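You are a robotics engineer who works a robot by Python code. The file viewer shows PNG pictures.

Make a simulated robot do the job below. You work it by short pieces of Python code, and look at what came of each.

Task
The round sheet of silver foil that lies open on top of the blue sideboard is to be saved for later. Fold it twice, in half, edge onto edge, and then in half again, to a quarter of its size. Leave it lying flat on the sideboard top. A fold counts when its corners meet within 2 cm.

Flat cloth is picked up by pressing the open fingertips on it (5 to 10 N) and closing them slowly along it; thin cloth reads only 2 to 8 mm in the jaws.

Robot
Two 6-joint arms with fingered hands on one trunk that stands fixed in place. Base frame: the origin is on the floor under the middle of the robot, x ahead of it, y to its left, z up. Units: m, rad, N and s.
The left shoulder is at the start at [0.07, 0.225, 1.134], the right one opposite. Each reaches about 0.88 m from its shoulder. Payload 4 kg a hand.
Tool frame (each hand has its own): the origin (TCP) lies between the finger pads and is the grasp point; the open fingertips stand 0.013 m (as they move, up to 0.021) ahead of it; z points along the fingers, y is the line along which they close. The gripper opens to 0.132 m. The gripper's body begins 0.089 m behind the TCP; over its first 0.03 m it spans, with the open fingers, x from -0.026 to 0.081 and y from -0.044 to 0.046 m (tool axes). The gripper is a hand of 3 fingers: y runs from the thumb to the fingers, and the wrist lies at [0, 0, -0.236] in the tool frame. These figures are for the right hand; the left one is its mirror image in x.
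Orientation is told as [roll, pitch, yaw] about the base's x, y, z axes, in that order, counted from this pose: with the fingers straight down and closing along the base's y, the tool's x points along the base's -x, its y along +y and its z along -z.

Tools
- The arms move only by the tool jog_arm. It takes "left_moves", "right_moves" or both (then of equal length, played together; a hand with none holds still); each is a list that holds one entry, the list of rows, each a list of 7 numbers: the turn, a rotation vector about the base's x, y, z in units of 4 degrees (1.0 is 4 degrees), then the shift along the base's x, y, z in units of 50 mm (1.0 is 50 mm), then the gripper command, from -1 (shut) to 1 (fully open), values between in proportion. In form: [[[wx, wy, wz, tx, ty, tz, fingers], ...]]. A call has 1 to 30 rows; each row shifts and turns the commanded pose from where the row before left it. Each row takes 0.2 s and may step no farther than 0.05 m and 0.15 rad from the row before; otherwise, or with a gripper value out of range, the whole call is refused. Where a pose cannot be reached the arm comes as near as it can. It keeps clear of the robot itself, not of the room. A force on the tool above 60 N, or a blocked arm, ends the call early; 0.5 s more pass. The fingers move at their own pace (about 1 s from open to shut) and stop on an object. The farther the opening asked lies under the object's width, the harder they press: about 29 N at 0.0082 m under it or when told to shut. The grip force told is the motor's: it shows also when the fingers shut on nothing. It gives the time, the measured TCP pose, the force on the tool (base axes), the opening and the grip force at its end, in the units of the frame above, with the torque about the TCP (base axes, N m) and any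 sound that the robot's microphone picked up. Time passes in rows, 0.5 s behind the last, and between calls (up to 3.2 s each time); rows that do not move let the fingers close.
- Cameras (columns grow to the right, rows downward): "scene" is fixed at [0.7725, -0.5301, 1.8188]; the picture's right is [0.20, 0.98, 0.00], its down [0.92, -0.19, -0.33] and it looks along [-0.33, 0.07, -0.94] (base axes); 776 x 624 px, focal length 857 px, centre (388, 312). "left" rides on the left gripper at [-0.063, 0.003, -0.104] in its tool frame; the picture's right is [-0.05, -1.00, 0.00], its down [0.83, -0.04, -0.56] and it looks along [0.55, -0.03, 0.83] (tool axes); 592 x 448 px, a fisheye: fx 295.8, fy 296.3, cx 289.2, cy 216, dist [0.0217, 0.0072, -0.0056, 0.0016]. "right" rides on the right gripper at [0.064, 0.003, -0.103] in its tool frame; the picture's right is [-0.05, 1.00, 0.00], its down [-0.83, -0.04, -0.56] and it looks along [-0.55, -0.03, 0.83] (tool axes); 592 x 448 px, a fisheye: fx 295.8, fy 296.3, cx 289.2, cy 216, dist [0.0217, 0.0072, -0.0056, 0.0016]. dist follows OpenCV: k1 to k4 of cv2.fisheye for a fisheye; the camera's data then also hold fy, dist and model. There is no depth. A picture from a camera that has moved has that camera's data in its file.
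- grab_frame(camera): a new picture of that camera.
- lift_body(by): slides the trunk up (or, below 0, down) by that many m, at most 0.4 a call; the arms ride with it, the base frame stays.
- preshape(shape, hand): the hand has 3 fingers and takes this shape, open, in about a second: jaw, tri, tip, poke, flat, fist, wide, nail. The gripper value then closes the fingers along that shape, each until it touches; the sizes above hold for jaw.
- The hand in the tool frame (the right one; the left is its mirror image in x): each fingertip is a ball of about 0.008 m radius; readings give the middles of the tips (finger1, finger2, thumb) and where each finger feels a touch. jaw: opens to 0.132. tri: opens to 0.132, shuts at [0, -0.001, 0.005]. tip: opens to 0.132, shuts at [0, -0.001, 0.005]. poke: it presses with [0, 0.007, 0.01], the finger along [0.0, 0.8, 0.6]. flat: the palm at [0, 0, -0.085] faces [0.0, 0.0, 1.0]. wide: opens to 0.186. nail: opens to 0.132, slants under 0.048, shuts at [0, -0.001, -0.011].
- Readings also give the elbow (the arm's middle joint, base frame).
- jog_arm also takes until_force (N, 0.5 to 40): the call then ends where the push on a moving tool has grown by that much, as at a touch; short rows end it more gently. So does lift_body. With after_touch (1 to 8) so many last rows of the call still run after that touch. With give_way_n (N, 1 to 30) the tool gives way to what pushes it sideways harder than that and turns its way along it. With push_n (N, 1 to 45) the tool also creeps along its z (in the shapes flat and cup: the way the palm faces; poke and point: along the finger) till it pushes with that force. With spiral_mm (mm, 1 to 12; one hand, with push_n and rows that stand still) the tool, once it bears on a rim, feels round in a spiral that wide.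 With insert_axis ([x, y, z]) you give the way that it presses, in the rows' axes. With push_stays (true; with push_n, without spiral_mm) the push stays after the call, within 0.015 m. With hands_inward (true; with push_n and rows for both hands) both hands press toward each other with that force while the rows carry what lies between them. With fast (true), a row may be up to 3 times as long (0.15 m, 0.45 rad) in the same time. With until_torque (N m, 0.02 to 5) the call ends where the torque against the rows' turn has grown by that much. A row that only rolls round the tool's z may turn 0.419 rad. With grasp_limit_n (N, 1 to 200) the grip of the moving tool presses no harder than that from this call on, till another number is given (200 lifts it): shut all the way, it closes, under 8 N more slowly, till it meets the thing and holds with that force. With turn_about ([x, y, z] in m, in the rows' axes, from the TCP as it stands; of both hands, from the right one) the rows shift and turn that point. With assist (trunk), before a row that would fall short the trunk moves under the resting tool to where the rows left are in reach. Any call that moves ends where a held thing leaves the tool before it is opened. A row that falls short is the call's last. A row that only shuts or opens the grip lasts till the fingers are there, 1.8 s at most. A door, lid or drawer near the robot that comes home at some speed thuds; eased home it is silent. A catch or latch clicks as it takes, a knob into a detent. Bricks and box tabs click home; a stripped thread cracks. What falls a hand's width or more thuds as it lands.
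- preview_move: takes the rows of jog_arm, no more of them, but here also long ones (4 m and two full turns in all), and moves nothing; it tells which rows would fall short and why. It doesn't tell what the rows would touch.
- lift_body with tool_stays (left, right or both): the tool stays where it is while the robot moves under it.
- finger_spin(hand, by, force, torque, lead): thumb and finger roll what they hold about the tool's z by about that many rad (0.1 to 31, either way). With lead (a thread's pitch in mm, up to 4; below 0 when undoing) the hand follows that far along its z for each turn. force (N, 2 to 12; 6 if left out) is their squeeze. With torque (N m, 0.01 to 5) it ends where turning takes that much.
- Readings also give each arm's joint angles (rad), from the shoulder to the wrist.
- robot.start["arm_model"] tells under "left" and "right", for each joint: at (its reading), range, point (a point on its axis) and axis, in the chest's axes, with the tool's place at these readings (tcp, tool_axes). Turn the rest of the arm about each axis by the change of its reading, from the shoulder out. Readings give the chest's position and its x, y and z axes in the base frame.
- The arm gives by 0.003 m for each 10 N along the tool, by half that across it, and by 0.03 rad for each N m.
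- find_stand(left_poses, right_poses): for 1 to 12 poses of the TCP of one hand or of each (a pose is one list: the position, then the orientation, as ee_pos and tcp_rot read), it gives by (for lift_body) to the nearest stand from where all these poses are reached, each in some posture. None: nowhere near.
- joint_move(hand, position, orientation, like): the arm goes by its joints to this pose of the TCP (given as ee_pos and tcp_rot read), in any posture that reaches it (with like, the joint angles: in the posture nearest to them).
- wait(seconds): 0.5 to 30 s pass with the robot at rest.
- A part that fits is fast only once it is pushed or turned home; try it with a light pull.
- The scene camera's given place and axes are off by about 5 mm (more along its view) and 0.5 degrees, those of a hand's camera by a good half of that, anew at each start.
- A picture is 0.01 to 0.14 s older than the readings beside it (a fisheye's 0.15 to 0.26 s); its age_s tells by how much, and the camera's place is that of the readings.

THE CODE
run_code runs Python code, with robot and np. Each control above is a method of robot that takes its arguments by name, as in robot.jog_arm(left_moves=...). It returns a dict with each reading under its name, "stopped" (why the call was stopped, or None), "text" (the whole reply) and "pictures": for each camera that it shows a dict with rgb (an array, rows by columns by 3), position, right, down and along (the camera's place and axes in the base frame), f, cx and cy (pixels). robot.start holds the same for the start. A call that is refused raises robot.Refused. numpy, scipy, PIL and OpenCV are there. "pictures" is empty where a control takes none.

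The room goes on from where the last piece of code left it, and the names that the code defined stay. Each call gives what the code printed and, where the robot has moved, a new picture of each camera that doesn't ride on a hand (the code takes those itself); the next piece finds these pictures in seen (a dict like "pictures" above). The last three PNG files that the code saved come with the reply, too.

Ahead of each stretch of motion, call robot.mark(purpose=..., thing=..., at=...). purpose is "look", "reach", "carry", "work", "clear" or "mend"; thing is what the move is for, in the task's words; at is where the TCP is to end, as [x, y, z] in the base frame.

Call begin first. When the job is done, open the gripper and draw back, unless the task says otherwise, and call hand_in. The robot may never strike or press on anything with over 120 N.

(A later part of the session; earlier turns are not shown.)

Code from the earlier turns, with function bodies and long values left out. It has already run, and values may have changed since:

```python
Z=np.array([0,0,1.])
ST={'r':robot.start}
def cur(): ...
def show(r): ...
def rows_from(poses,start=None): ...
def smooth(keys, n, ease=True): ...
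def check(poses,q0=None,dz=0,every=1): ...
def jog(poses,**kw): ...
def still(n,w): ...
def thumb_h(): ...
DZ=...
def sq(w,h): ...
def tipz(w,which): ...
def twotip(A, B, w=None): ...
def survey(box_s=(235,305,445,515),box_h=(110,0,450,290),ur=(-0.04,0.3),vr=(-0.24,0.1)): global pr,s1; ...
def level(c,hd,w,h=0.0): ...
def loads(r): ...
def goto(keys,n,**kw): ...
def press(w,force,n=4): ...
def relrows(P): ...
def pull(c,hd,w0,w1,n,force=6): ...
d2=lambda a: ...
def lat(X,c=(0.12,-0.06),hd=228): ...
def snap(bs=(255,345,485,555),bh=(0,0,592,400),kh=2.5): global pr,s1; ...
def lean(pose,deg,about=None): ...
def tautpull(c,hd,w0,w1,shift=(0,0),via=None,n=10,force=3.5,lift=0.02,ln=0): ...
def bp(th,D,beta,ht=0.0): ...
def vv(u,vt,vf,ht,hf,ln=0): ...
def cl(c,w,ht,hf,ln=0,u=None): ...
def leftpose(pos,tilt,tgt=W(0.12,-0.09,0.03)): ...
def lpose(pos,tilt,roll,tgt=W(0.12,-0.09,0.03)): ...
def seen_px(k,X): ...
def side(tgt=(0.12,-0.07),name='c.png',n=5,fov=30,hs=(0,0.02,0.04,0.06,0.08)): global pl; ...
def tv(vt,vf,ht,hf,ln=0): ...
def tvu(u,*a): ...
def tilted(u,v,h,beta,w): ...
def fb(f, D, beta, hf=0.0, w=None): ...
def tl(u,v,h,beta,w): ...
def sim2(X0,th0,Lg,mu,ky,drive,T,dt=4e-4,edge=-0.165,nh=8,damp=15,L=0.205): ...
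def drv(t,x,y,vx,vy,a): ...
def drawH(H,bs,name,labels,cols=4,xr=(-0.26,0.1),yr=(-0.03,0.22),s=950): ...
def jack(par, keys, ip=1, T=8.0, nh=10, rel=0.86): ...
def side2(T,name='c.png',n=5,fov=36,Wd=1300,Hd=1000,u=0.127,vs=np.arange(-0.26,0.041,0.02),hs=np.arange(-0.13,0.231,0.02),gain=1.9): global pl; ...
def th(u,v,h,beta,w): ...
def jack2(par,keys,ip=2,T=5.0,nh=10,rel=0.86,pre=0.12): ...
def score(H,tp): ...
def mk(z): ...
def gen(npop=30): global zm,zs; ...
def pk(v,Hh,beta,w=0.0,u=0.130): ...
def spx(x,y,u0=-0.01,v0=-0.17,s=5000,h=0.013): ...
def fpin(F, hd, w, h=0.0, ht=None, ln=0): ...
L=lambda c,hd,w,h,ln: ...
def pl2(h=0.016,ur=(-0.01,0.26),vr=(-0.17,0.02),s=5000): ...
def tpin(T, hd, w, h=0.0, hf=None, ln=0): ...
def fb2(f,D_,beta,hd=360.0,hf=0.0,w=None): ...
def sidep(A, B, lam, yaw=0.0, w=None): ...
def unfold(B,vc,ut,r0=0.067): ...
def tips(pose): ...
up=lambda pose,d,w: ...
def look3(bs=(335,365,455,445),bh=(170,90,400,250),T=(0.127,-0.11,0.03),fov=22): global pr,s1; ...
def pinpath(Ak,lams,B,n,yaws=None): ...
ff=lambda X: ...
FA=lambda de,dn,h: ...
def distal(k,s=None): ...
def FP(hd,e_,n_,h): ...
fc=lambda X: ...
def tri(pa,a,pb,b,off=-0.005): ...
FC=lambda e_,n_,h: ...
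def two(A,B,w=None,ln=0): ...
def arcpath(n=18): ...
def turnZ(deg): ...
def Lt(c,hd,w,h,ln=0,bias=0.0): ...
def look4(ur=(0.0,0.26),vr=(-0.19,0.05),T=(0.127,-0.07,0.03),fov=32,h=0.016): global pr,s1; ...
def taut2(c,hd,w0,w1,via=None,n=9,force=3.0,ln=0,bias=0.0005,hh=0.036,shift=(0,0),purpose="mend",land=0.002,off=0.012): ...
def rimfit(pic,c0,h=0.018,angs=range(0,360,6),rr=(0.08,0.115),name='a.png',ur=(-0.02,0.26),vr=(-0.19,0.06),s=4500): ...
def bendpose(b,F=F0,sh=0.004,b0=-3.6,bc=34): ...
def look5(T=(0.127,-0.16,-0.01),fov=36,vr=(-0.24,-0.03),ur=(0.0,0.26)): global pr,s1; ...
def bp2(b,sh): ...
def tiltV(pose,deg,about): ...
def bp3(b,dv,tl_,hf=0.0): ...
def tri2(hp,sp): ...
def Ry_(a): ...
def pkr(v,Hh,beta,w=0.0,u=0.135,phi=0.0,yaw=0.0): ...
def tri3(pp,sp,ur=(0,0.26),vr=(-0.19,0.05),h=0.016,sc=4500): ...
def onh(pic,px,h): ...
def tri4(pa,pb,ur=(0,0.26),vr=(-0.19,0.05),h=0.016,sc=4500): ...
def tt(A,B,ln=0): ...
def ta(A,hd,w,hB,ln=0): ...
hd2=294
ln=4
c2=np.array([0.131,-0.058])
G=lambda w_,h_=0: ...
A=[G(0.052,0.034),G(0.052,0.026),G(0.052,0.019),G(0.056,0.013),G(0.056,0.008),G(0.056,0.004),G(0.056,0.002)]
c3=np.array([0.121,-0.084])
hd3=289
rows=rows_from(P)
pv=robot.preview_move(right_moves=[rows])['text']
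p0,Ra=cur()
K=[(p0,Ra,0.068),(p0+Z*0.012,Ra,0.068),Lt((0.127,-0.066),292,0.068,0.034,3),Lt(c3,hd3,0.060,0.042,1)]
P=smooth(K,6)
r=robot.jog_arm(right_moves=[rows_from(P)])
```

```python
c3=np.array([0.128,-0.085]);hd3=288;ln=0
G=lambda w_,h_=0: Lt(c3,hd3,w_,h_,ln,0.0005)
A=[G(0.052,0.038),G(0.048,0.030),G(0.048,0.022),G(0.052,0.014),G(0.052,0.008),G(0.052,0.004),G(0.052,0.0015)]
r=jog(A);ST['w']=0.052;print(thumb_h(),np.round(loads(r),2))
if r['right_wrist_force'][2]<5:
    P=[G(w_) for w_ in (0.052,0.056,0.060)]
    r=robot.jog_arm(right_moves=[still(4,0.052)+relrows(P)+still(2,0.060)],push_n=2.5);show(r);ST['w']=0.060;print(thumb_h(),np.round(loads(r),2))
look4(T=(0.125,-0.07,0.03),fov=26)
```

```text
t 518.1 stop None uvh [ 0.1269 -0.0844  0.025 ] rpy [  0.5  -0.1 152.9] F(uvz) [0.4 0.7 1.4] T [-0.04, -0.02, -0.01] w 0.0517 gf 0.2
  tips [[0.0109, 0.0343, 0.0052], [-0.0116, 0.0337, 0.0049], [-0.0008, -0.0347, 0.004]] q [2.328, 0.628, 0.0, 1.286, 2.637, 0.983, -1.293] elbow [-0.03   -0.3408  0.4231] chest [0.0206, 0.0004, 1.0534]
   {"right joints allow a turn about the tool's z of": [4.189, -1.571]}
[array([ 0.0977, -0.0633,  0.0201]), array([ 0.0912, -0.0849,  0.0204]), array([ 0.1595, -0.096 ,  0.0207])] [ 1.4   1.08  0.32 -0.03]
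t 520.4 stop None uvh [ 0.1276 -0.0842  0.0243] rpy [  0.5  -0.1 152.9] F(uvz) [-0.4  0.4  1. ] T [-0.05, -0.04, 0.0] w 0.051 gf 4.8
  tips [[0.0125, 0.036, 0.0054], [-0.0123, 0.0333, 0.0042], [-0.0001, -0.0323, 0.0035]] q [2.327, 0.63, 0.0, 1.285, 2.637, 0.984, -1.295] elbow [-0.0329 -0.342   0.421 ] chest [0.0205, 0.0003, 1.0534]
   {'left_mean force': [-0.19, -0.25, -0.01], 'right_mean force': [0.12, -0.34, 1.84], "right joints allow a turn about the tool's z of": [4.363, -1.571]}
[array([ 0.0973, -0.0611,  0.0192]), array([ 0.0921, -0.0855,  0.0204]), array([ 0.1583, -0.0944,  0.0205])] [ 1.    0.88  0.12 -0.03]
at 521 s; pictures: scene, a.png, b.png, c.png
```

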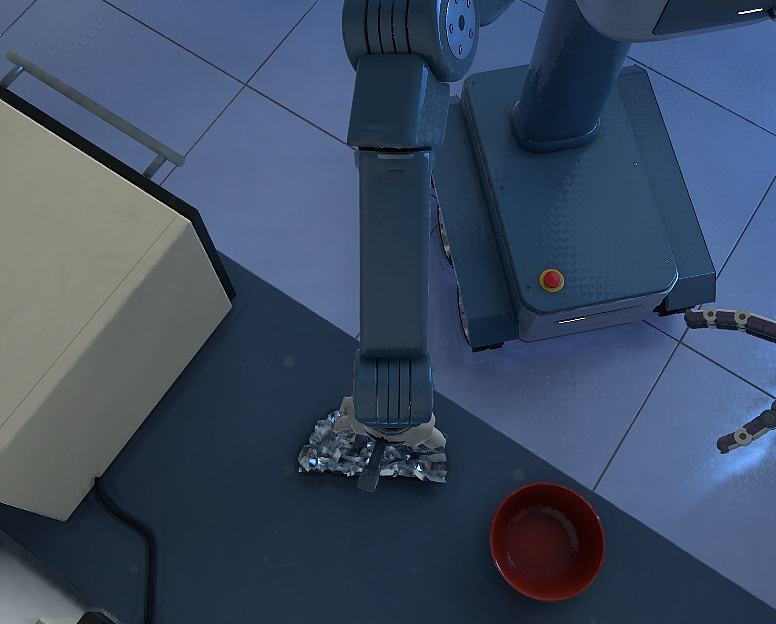

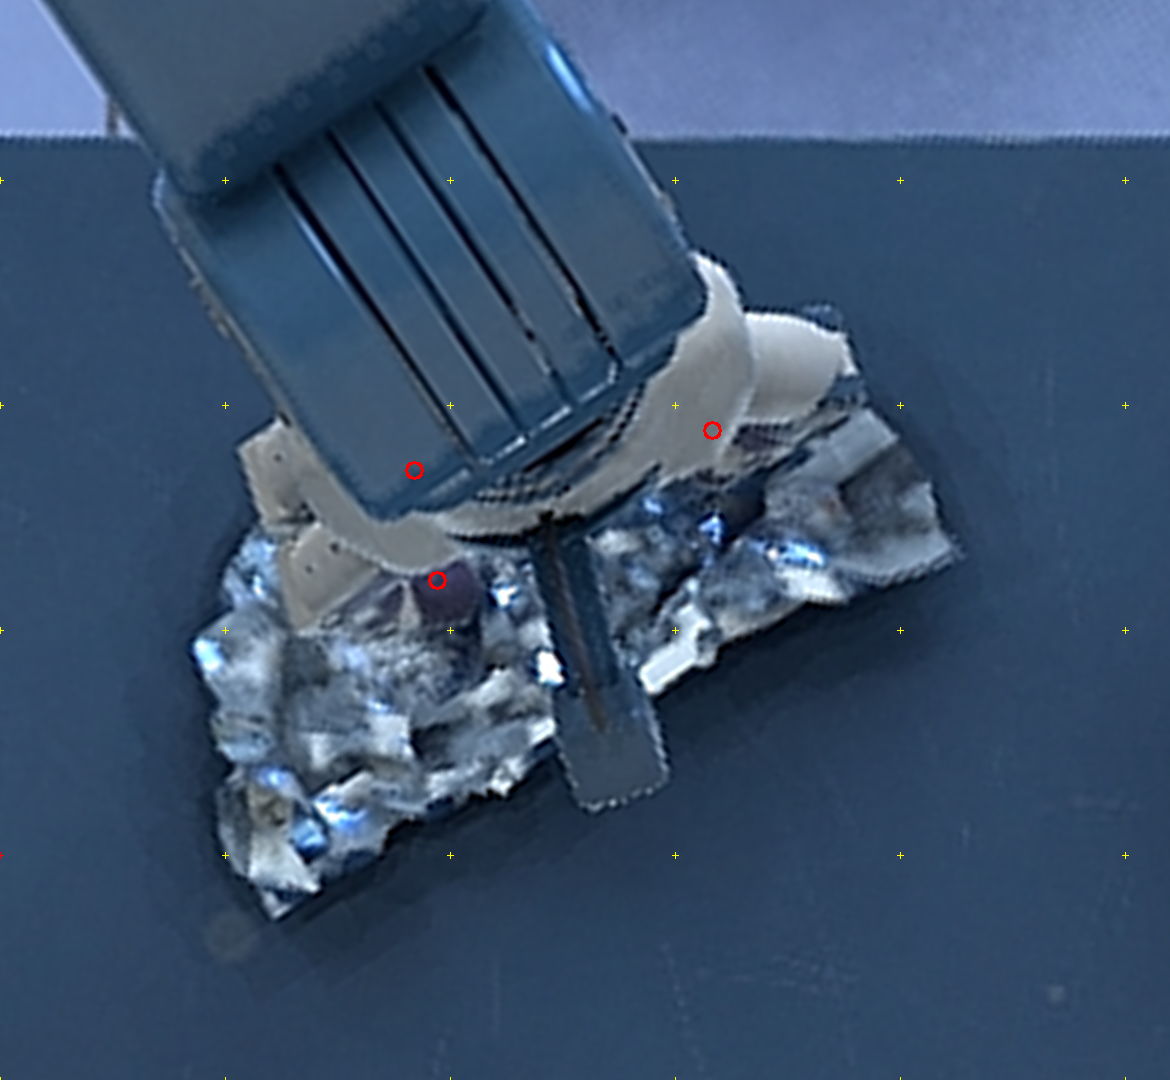

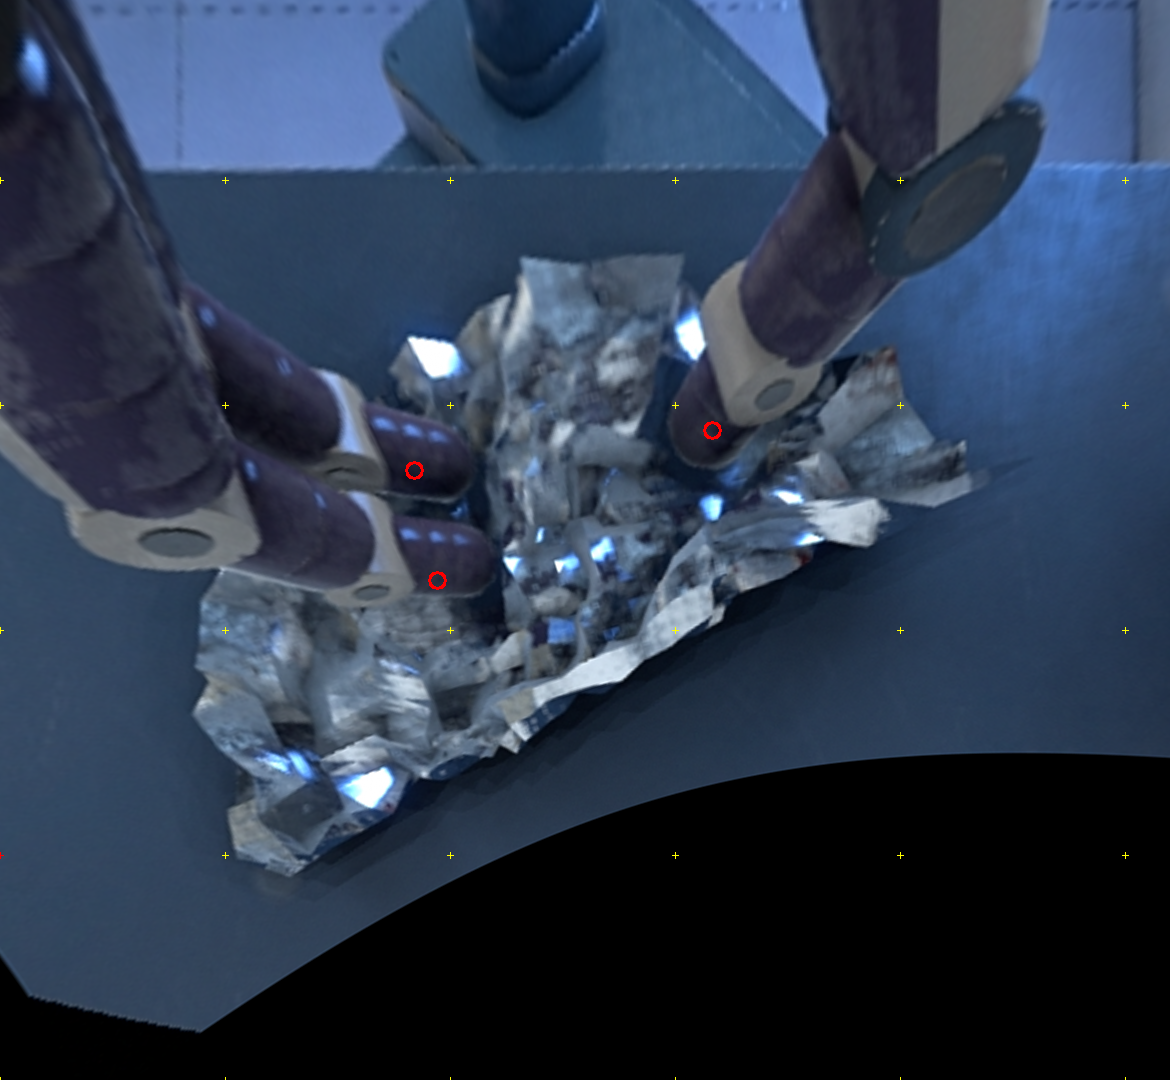

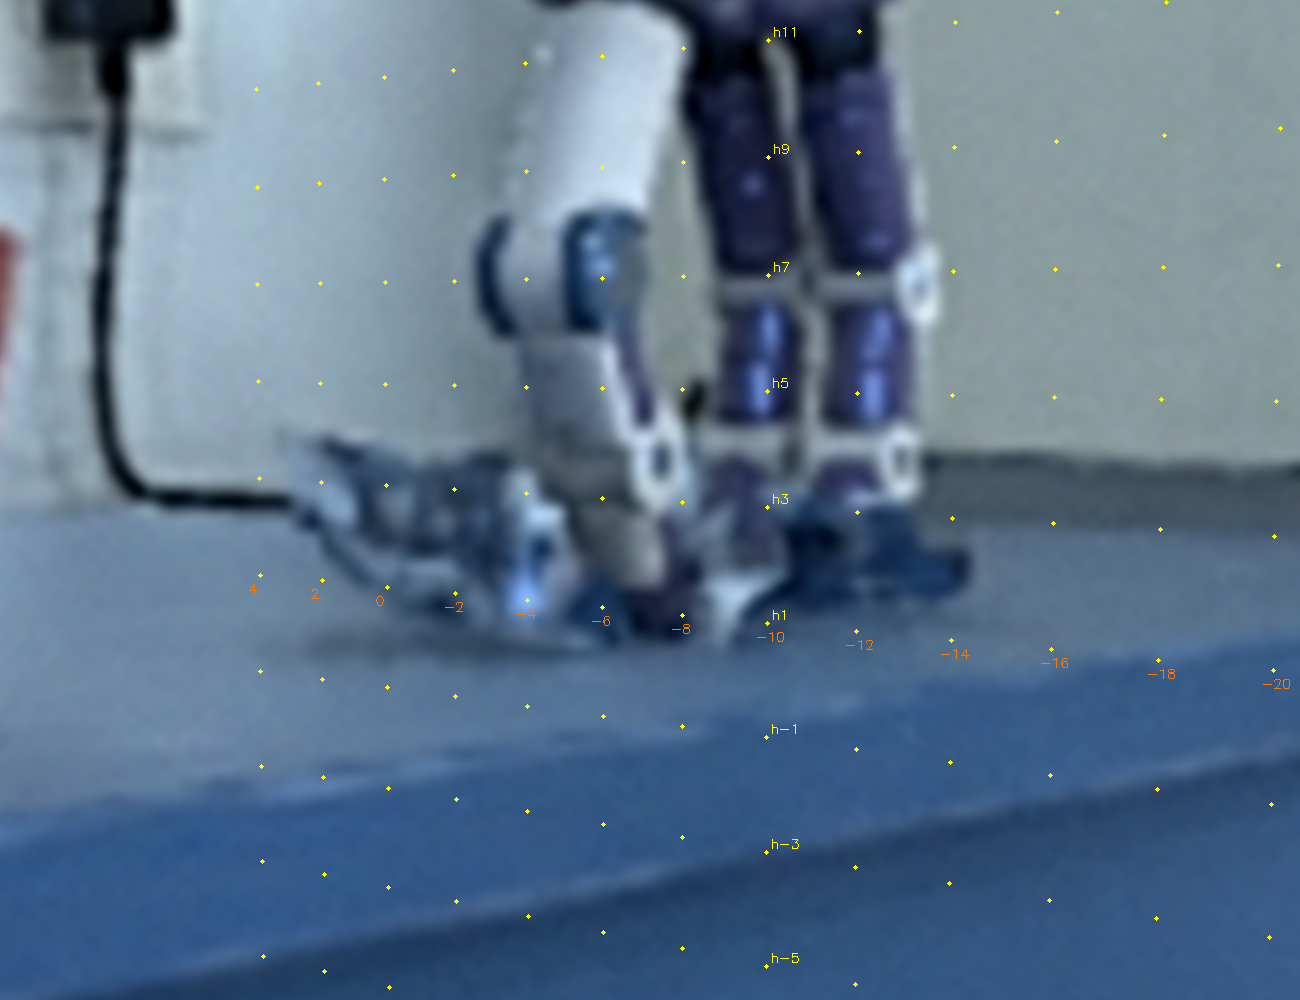

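```python
n=20;ts=np.linspace(0,1,n+1);ts=0.5*ts+0.5*(1-np.cos(np.pi*ts))/2
P=[Lt(np.array([0.1276,-0.0842])+np.array([-0.006,-0.010])*t,288+65*t,0.060,0,0,0.0005) for t in ts]
check(P,dz=DZ,every=10)
rows=relrows(P);pv=robot.preview_move(right_moves=[rows])['text'];print(pv[:100])
if pv.startswith('every'):
    robot.mark(purpose="carry",thing="half-folded foil, turn it for the second fold",at=list(map(float,P[-1][0])))
    r=robot.jog_arm(right_moves=[rows],push_n=2.2);show(r);print(thumb_h(),np.round(loads(r),2))
    look4(T=(0.135,-0.08,0.03),fov=28)
```

```text
0 [ 0.1276 -0.0842  0.0238] [ 2.33  0.63  1.29  2.63  0.98 -1.28] err 0.0 0.0 elb [-0.01 -0.32  0.42] wr [ 0.13 -0.09  0.26] oven 0.212
10 [ 0.1246 -0.0892  0.0238] [ 2.35  0.64  1.33  2.6   0.96 -1.83] err 0.0 0.0 elb [-0.02 -0.32  0.42] wr [ 0.13 -0.09  0.26] oven 0.209
20 [ 0.1216 -0.0942  0.0238] [ 2.38  0.66  1.37  2.57  0.95 -2.37] err 0.0 0.0 elb [-0.03 -0.33  0.42] wr [ 0.12 -0.1   0.26] oven 0.205
every row is in reach
right fingertips at the last pose, as now bent (base frame): [[0.589, -0.5, 0.
t 525.4 stop None uvh [ 0.1216 -0.0941  0.0247] rpy [   0.3    0.1 -142.2] F(uvz) [ 0.8 -0.6  0.4] T [-0.01, -0.01, -0.04] w 0.0424 gf 0.5
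  tips [[0.0115, 0.0298, 0.0046], [-0.012, 0.0277, 0.0045], [-0.0002, -0.0302, 0.0047]] q [2.377, 0.663, 0.0, 1.358, 2.58, 0.956, -2.386] elbow [-0.046  -0.3424  0.4274] chest [0.0206, 0.0004, 1.0534]
   {"right joints allow a turn about the tool's z of": [5.411, -0.524]}
[array([ 0.1295, -0.0631,  0.0203]), array([ 0.1064, -0.068 ,  0.0203]), array([ 0.125 , -0.1241,  0.0198])] [ 0.4   0.43 -0.03 -0.01]
at 525 s; pictures: scene, a.png, b.png, c.png
```

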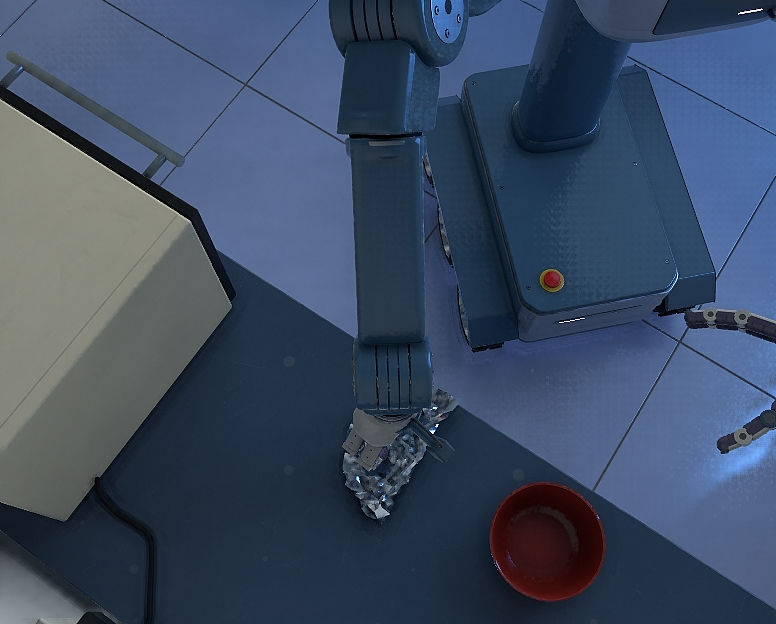

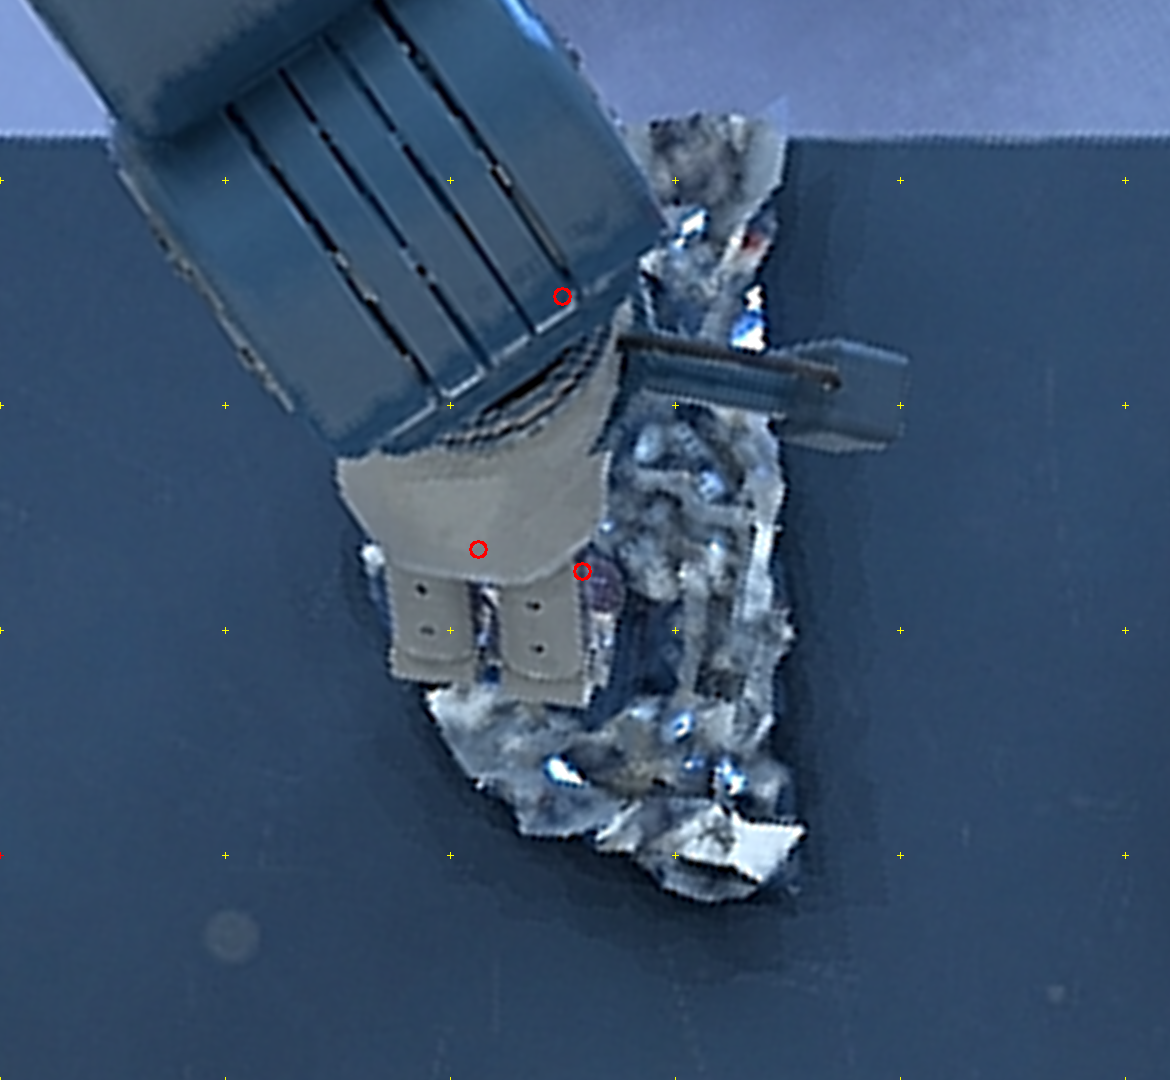

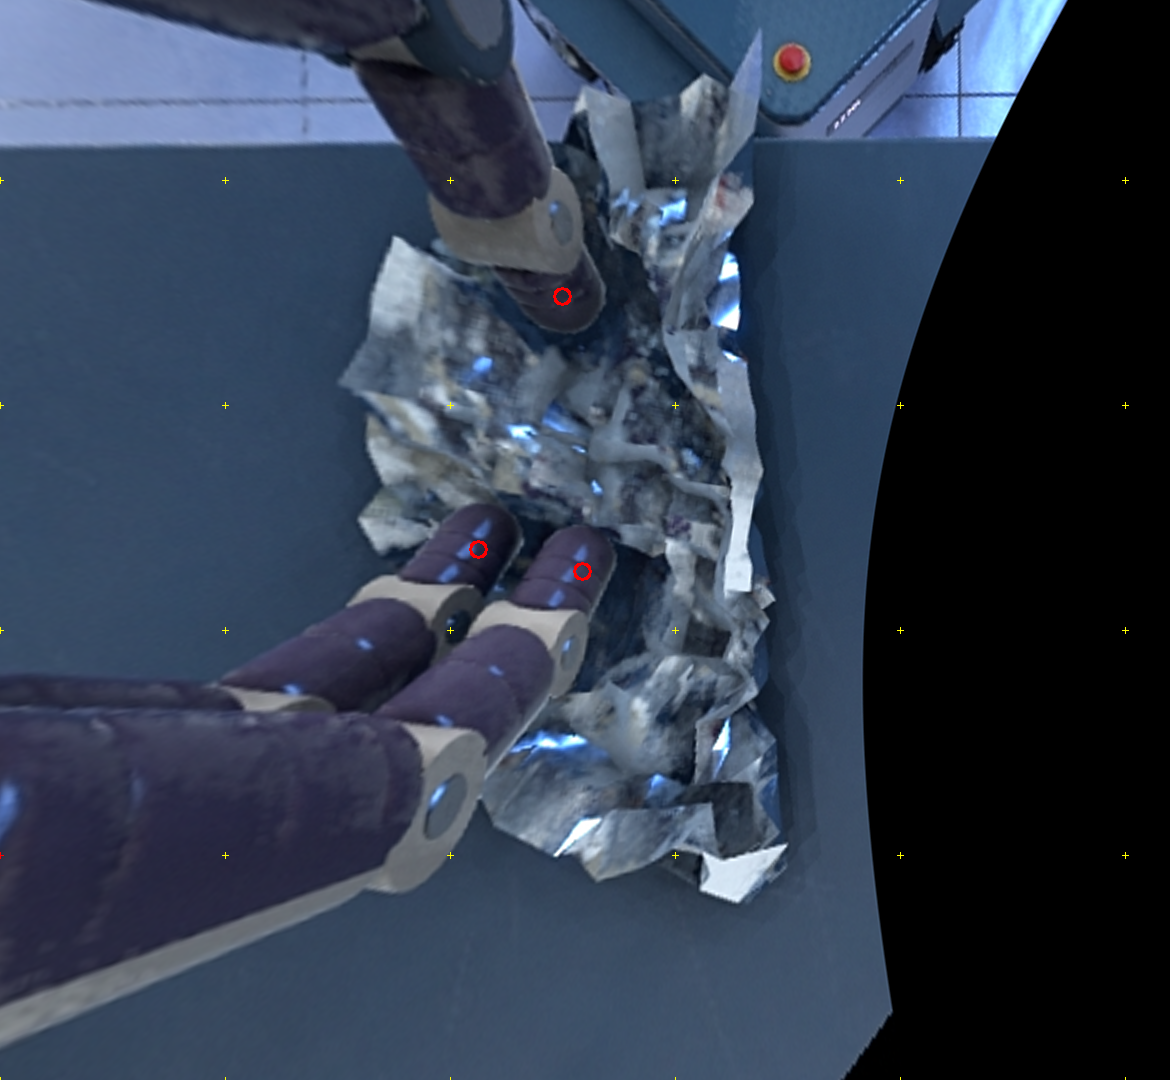

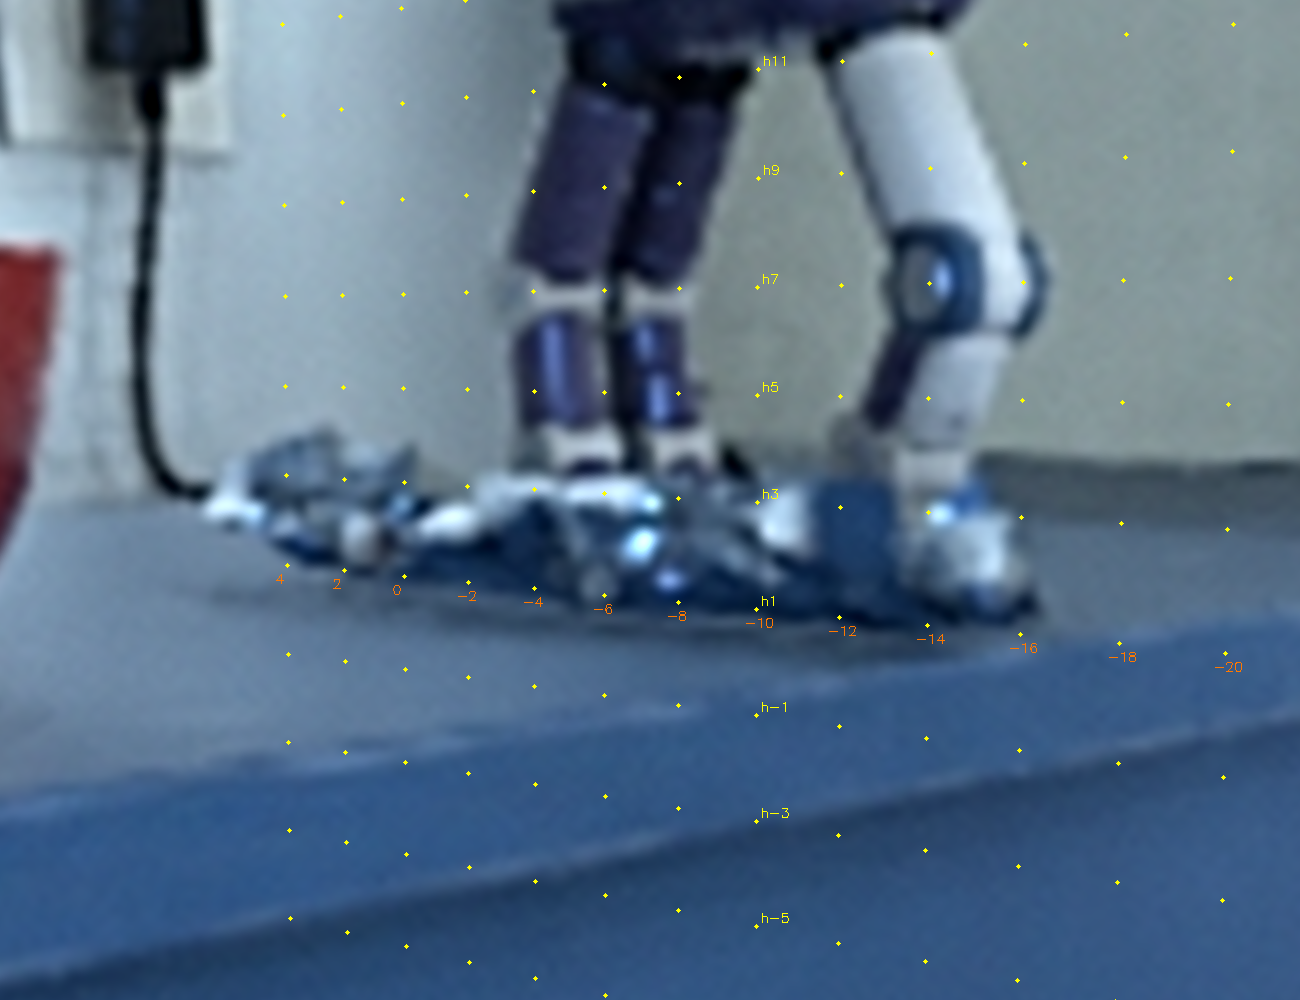

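```python
p0,Ra=cur()
c4=np.array([0.148,-0.078])
K=[(p0+Z*0.012,Ra,0.060),Lt((0.130,-0.088),356,0.070,0.034,0),Lt(c4,360,0.088,0.044,0)]
P=[(p0+Z*0.005,Ra,0.060),K[0]]+smooth(K,6)
rows=rows_from(P);pv=robot.preview_move(right_moves=[rows])['text'];print(pv[:100])
robot.mark(purpose="reach",thing="half-folded foil, beside its crease",at=list(map(float,Lt(c4,360,0.092,0.0,0)[0])))
r=robot.jog_arm(right_moves=[rows]);show(r);ST['w']=0.088
look4(T=(0.135,-0.08,0.03),fov=28)
```

```text
every row is in reach
right fingertips at the last pose, as now bent (base frame): [[0.621, -0.489, 
t 527.4 stop None uvh [ 0.1472 -0.079   0.0669] rpy [   0.7   -0.2 -135.6] F(uvz) [-0.5  0.4  0.6] T [-0.02, -0.02, -0.02] w 0.0846 gf 0.0
  tips [[0.0119, 0.0507, 0.0047], [-0.0122, 0.0519, 0.0054], [0.0005, -0.0524, 0.0043]] q [2.36, 0.571, 0.0, 1.222, 2.693, 1.068, -2.553] elbow [-0.0186 -0.3507  0.4368] chest [0.0208, 0.0, 1.0534]
   {"right joints allow a turn about the tool's z of": [5.585, -0.349]}
at 527 s; pictures: scene, a.png, b.png, c.png
```

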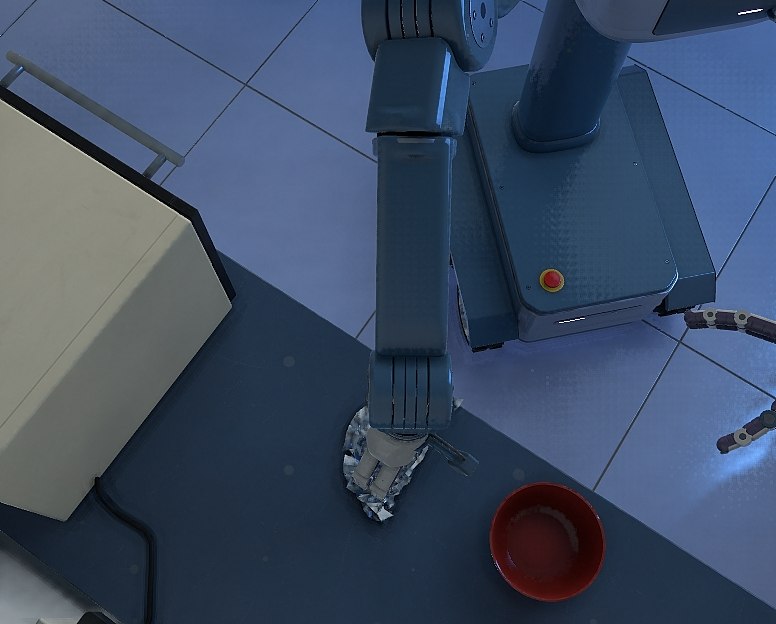

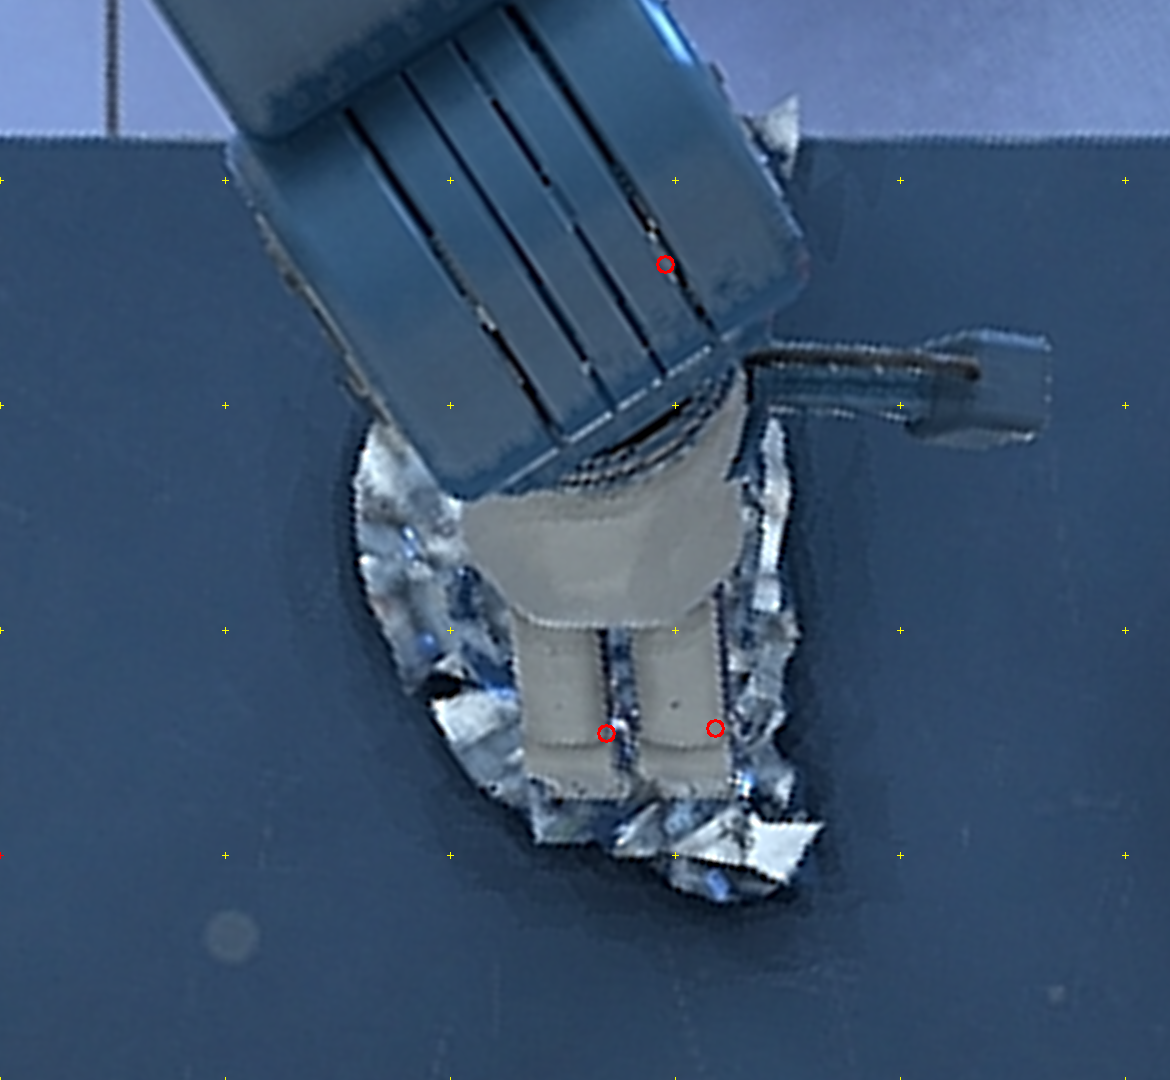

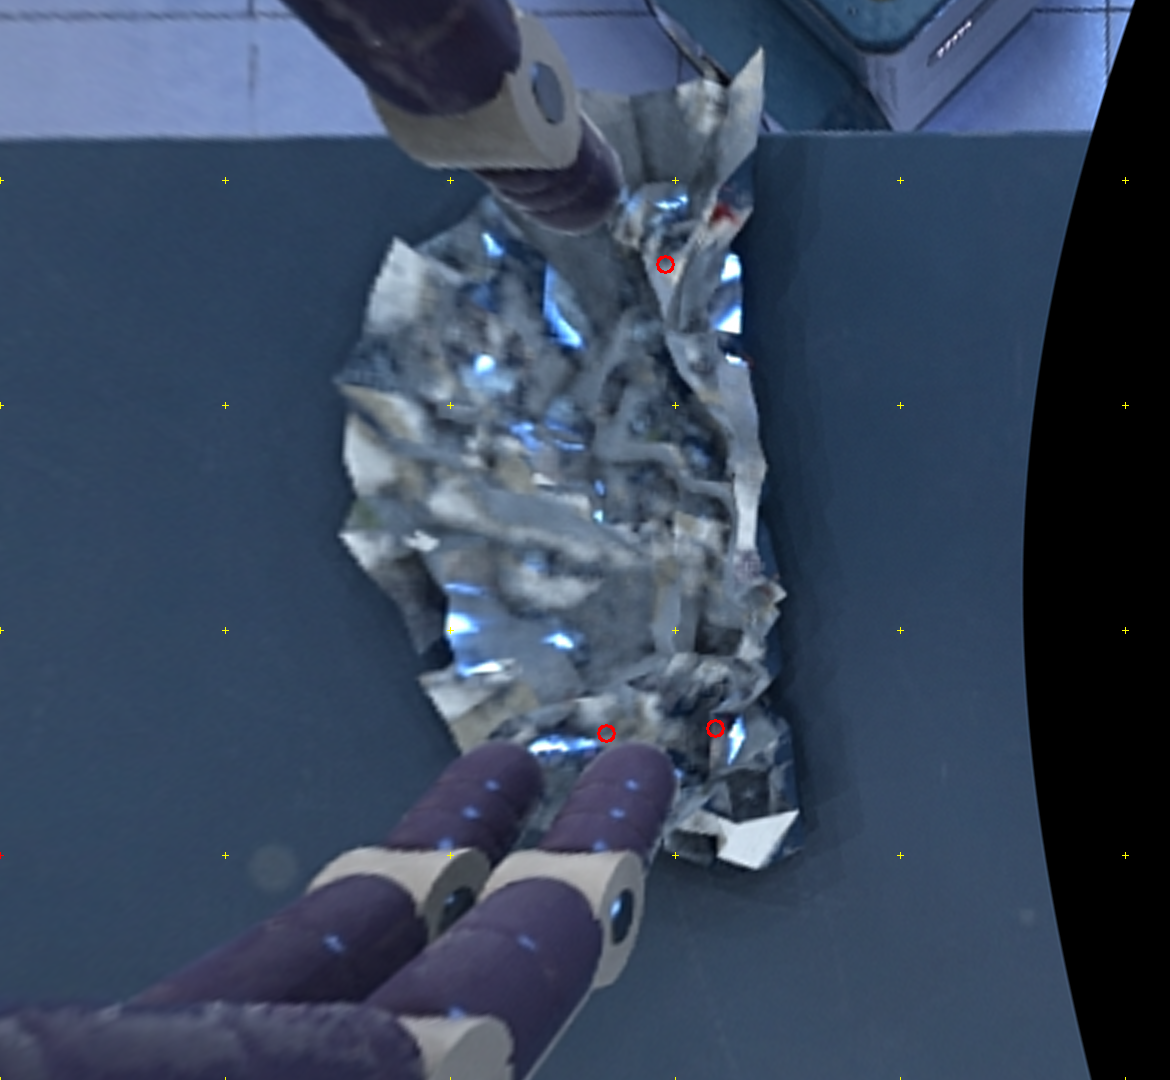

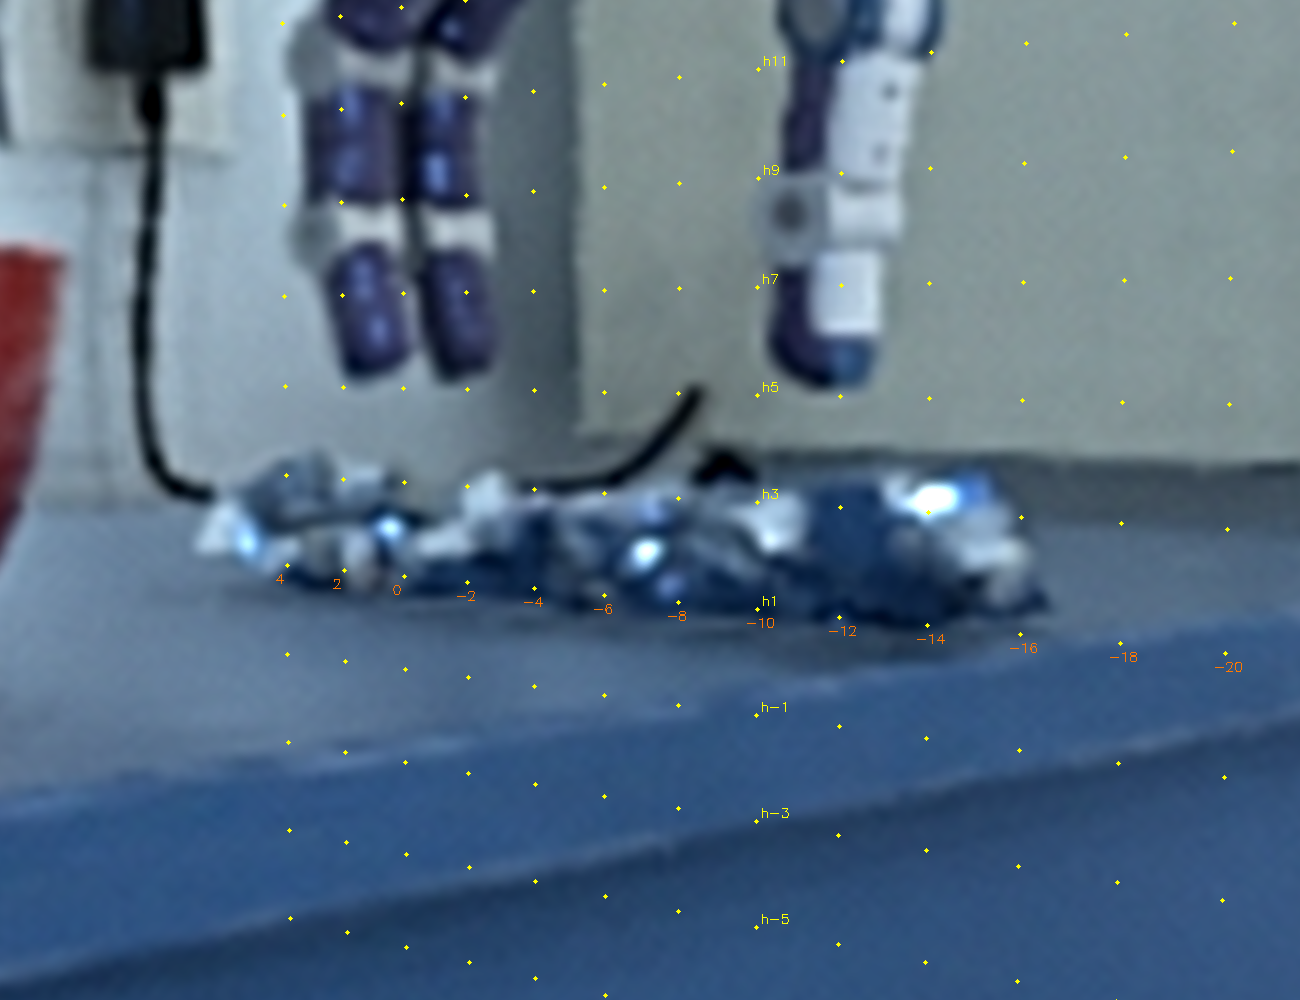

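```python
c5=np.array([0.155,-0.084])
G=lambda w_,h_=0: Lt(c5,360,w_,h_,0,0.0)
P=smooth([(cur()[0],cur()[1],0.088),G(0.012,0.032)],5)+[G(0.012,0.028),G(0.016,0.024),G(0.016,0.018),G(0.016,0.012),G(0.016,0.007),G(0.016,0.003),G(0.016,0.0015)]
print(tips(P[-1]))
rows=rows_from(P);pv=robot.preview_move(right_moves=[rows])['text'];print(pv[:60])
robot.mark(purpose="work",thing="foil, press the first crease",at=list(map(float,G(0.016)[0])))
r=robot.jog_arm(right_moves=[rows]);show(r);ST['w']=0.016;print(thumb_h(),np.round(loads(r),2))
if r['right_wrist_force'][2]<2.5:
    r=robot.jog_arm(right_moves=[still(4,0.016)],push_n=3);show(r);print(thumb_h(),np.round(loads(r),2))
look4(T=(0.135,-0.08,0.03),fov=28)
```

```text
[array([ 0.167, -0.067,  0.021]), array([ 0.143, -0.067,  0.021]), array([ 0.155, -0.101,  0.021])]
every row is in reach
right fingertips at the last pose, as 
t 530.2 stop None uvh [ 0.1553 -0.0843  0.0249] rpy [   2.3    0.1 -135.4] F(uvz) [0.1 0.1 0.6] T [-0.01, 0.0, 0.02] w 0.0155 gf 0.0
  tips [[0.0122, 0.0164, 0.0048], [-0.0123, 0.0155, 0.0057], [-0.0001, -0.0174, 0.0029]] q [2.309, 0.564, 0.0, 1.288, 2.674, 0.934, -2.517] elbow [-0.0104 -0.3427  0.427 ] chest [0.0206, 0.0004, 1.0534]
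   {"right joints allow a turn about the tool's z of": [5.585, -0.349]}
[array([ 0.1675, -0.0677,  0.0208]), array([ 0.143 , -0.0686,  0.0198]), array([ 0.1552, -0.1016,  0.0213])] [ 0.6   0.51  0.09 -0.01]
t 531.2 stop None uvh [ 0.1554 -0.0838  0.025 ] rpy [   2.3    0.1 -135.4] F(uvz) [-0.1 -1.1  4.1] T [0.04, 0.07, 0.01] w 0.0164 gf 0.0
  tips [[0.0122, 0.0164, 0.0048], [-0.0123, 0.0155, 0.0057], [-0.0001, -0.0174, 0.0029]] q [2.306, 0.564, 0.0, 1.283, 2.677, 0.934, -2.52] elbow [-0.0081 -0.3417  0.425 ] chest [0.0204, 0.0005, 1.0534]
   {'left_mean force': [0.04, 0.17, -0.15], 'right_mean force': [-0.08, 0.05, 2.55], "right joints allow a turn about the tool's z of": [5.585, -0.349]}
[array([ 0.1676, -0.0672,  0.0209]), array([ 0.1431, -0.068 ,  0.0199]), array([ 0.1553, -0.101 ,  0.0214])] [ 4.1  -0.21  4.31  0.08]
at 531 s; pictures: scene, a.png, b.png, c.png
```

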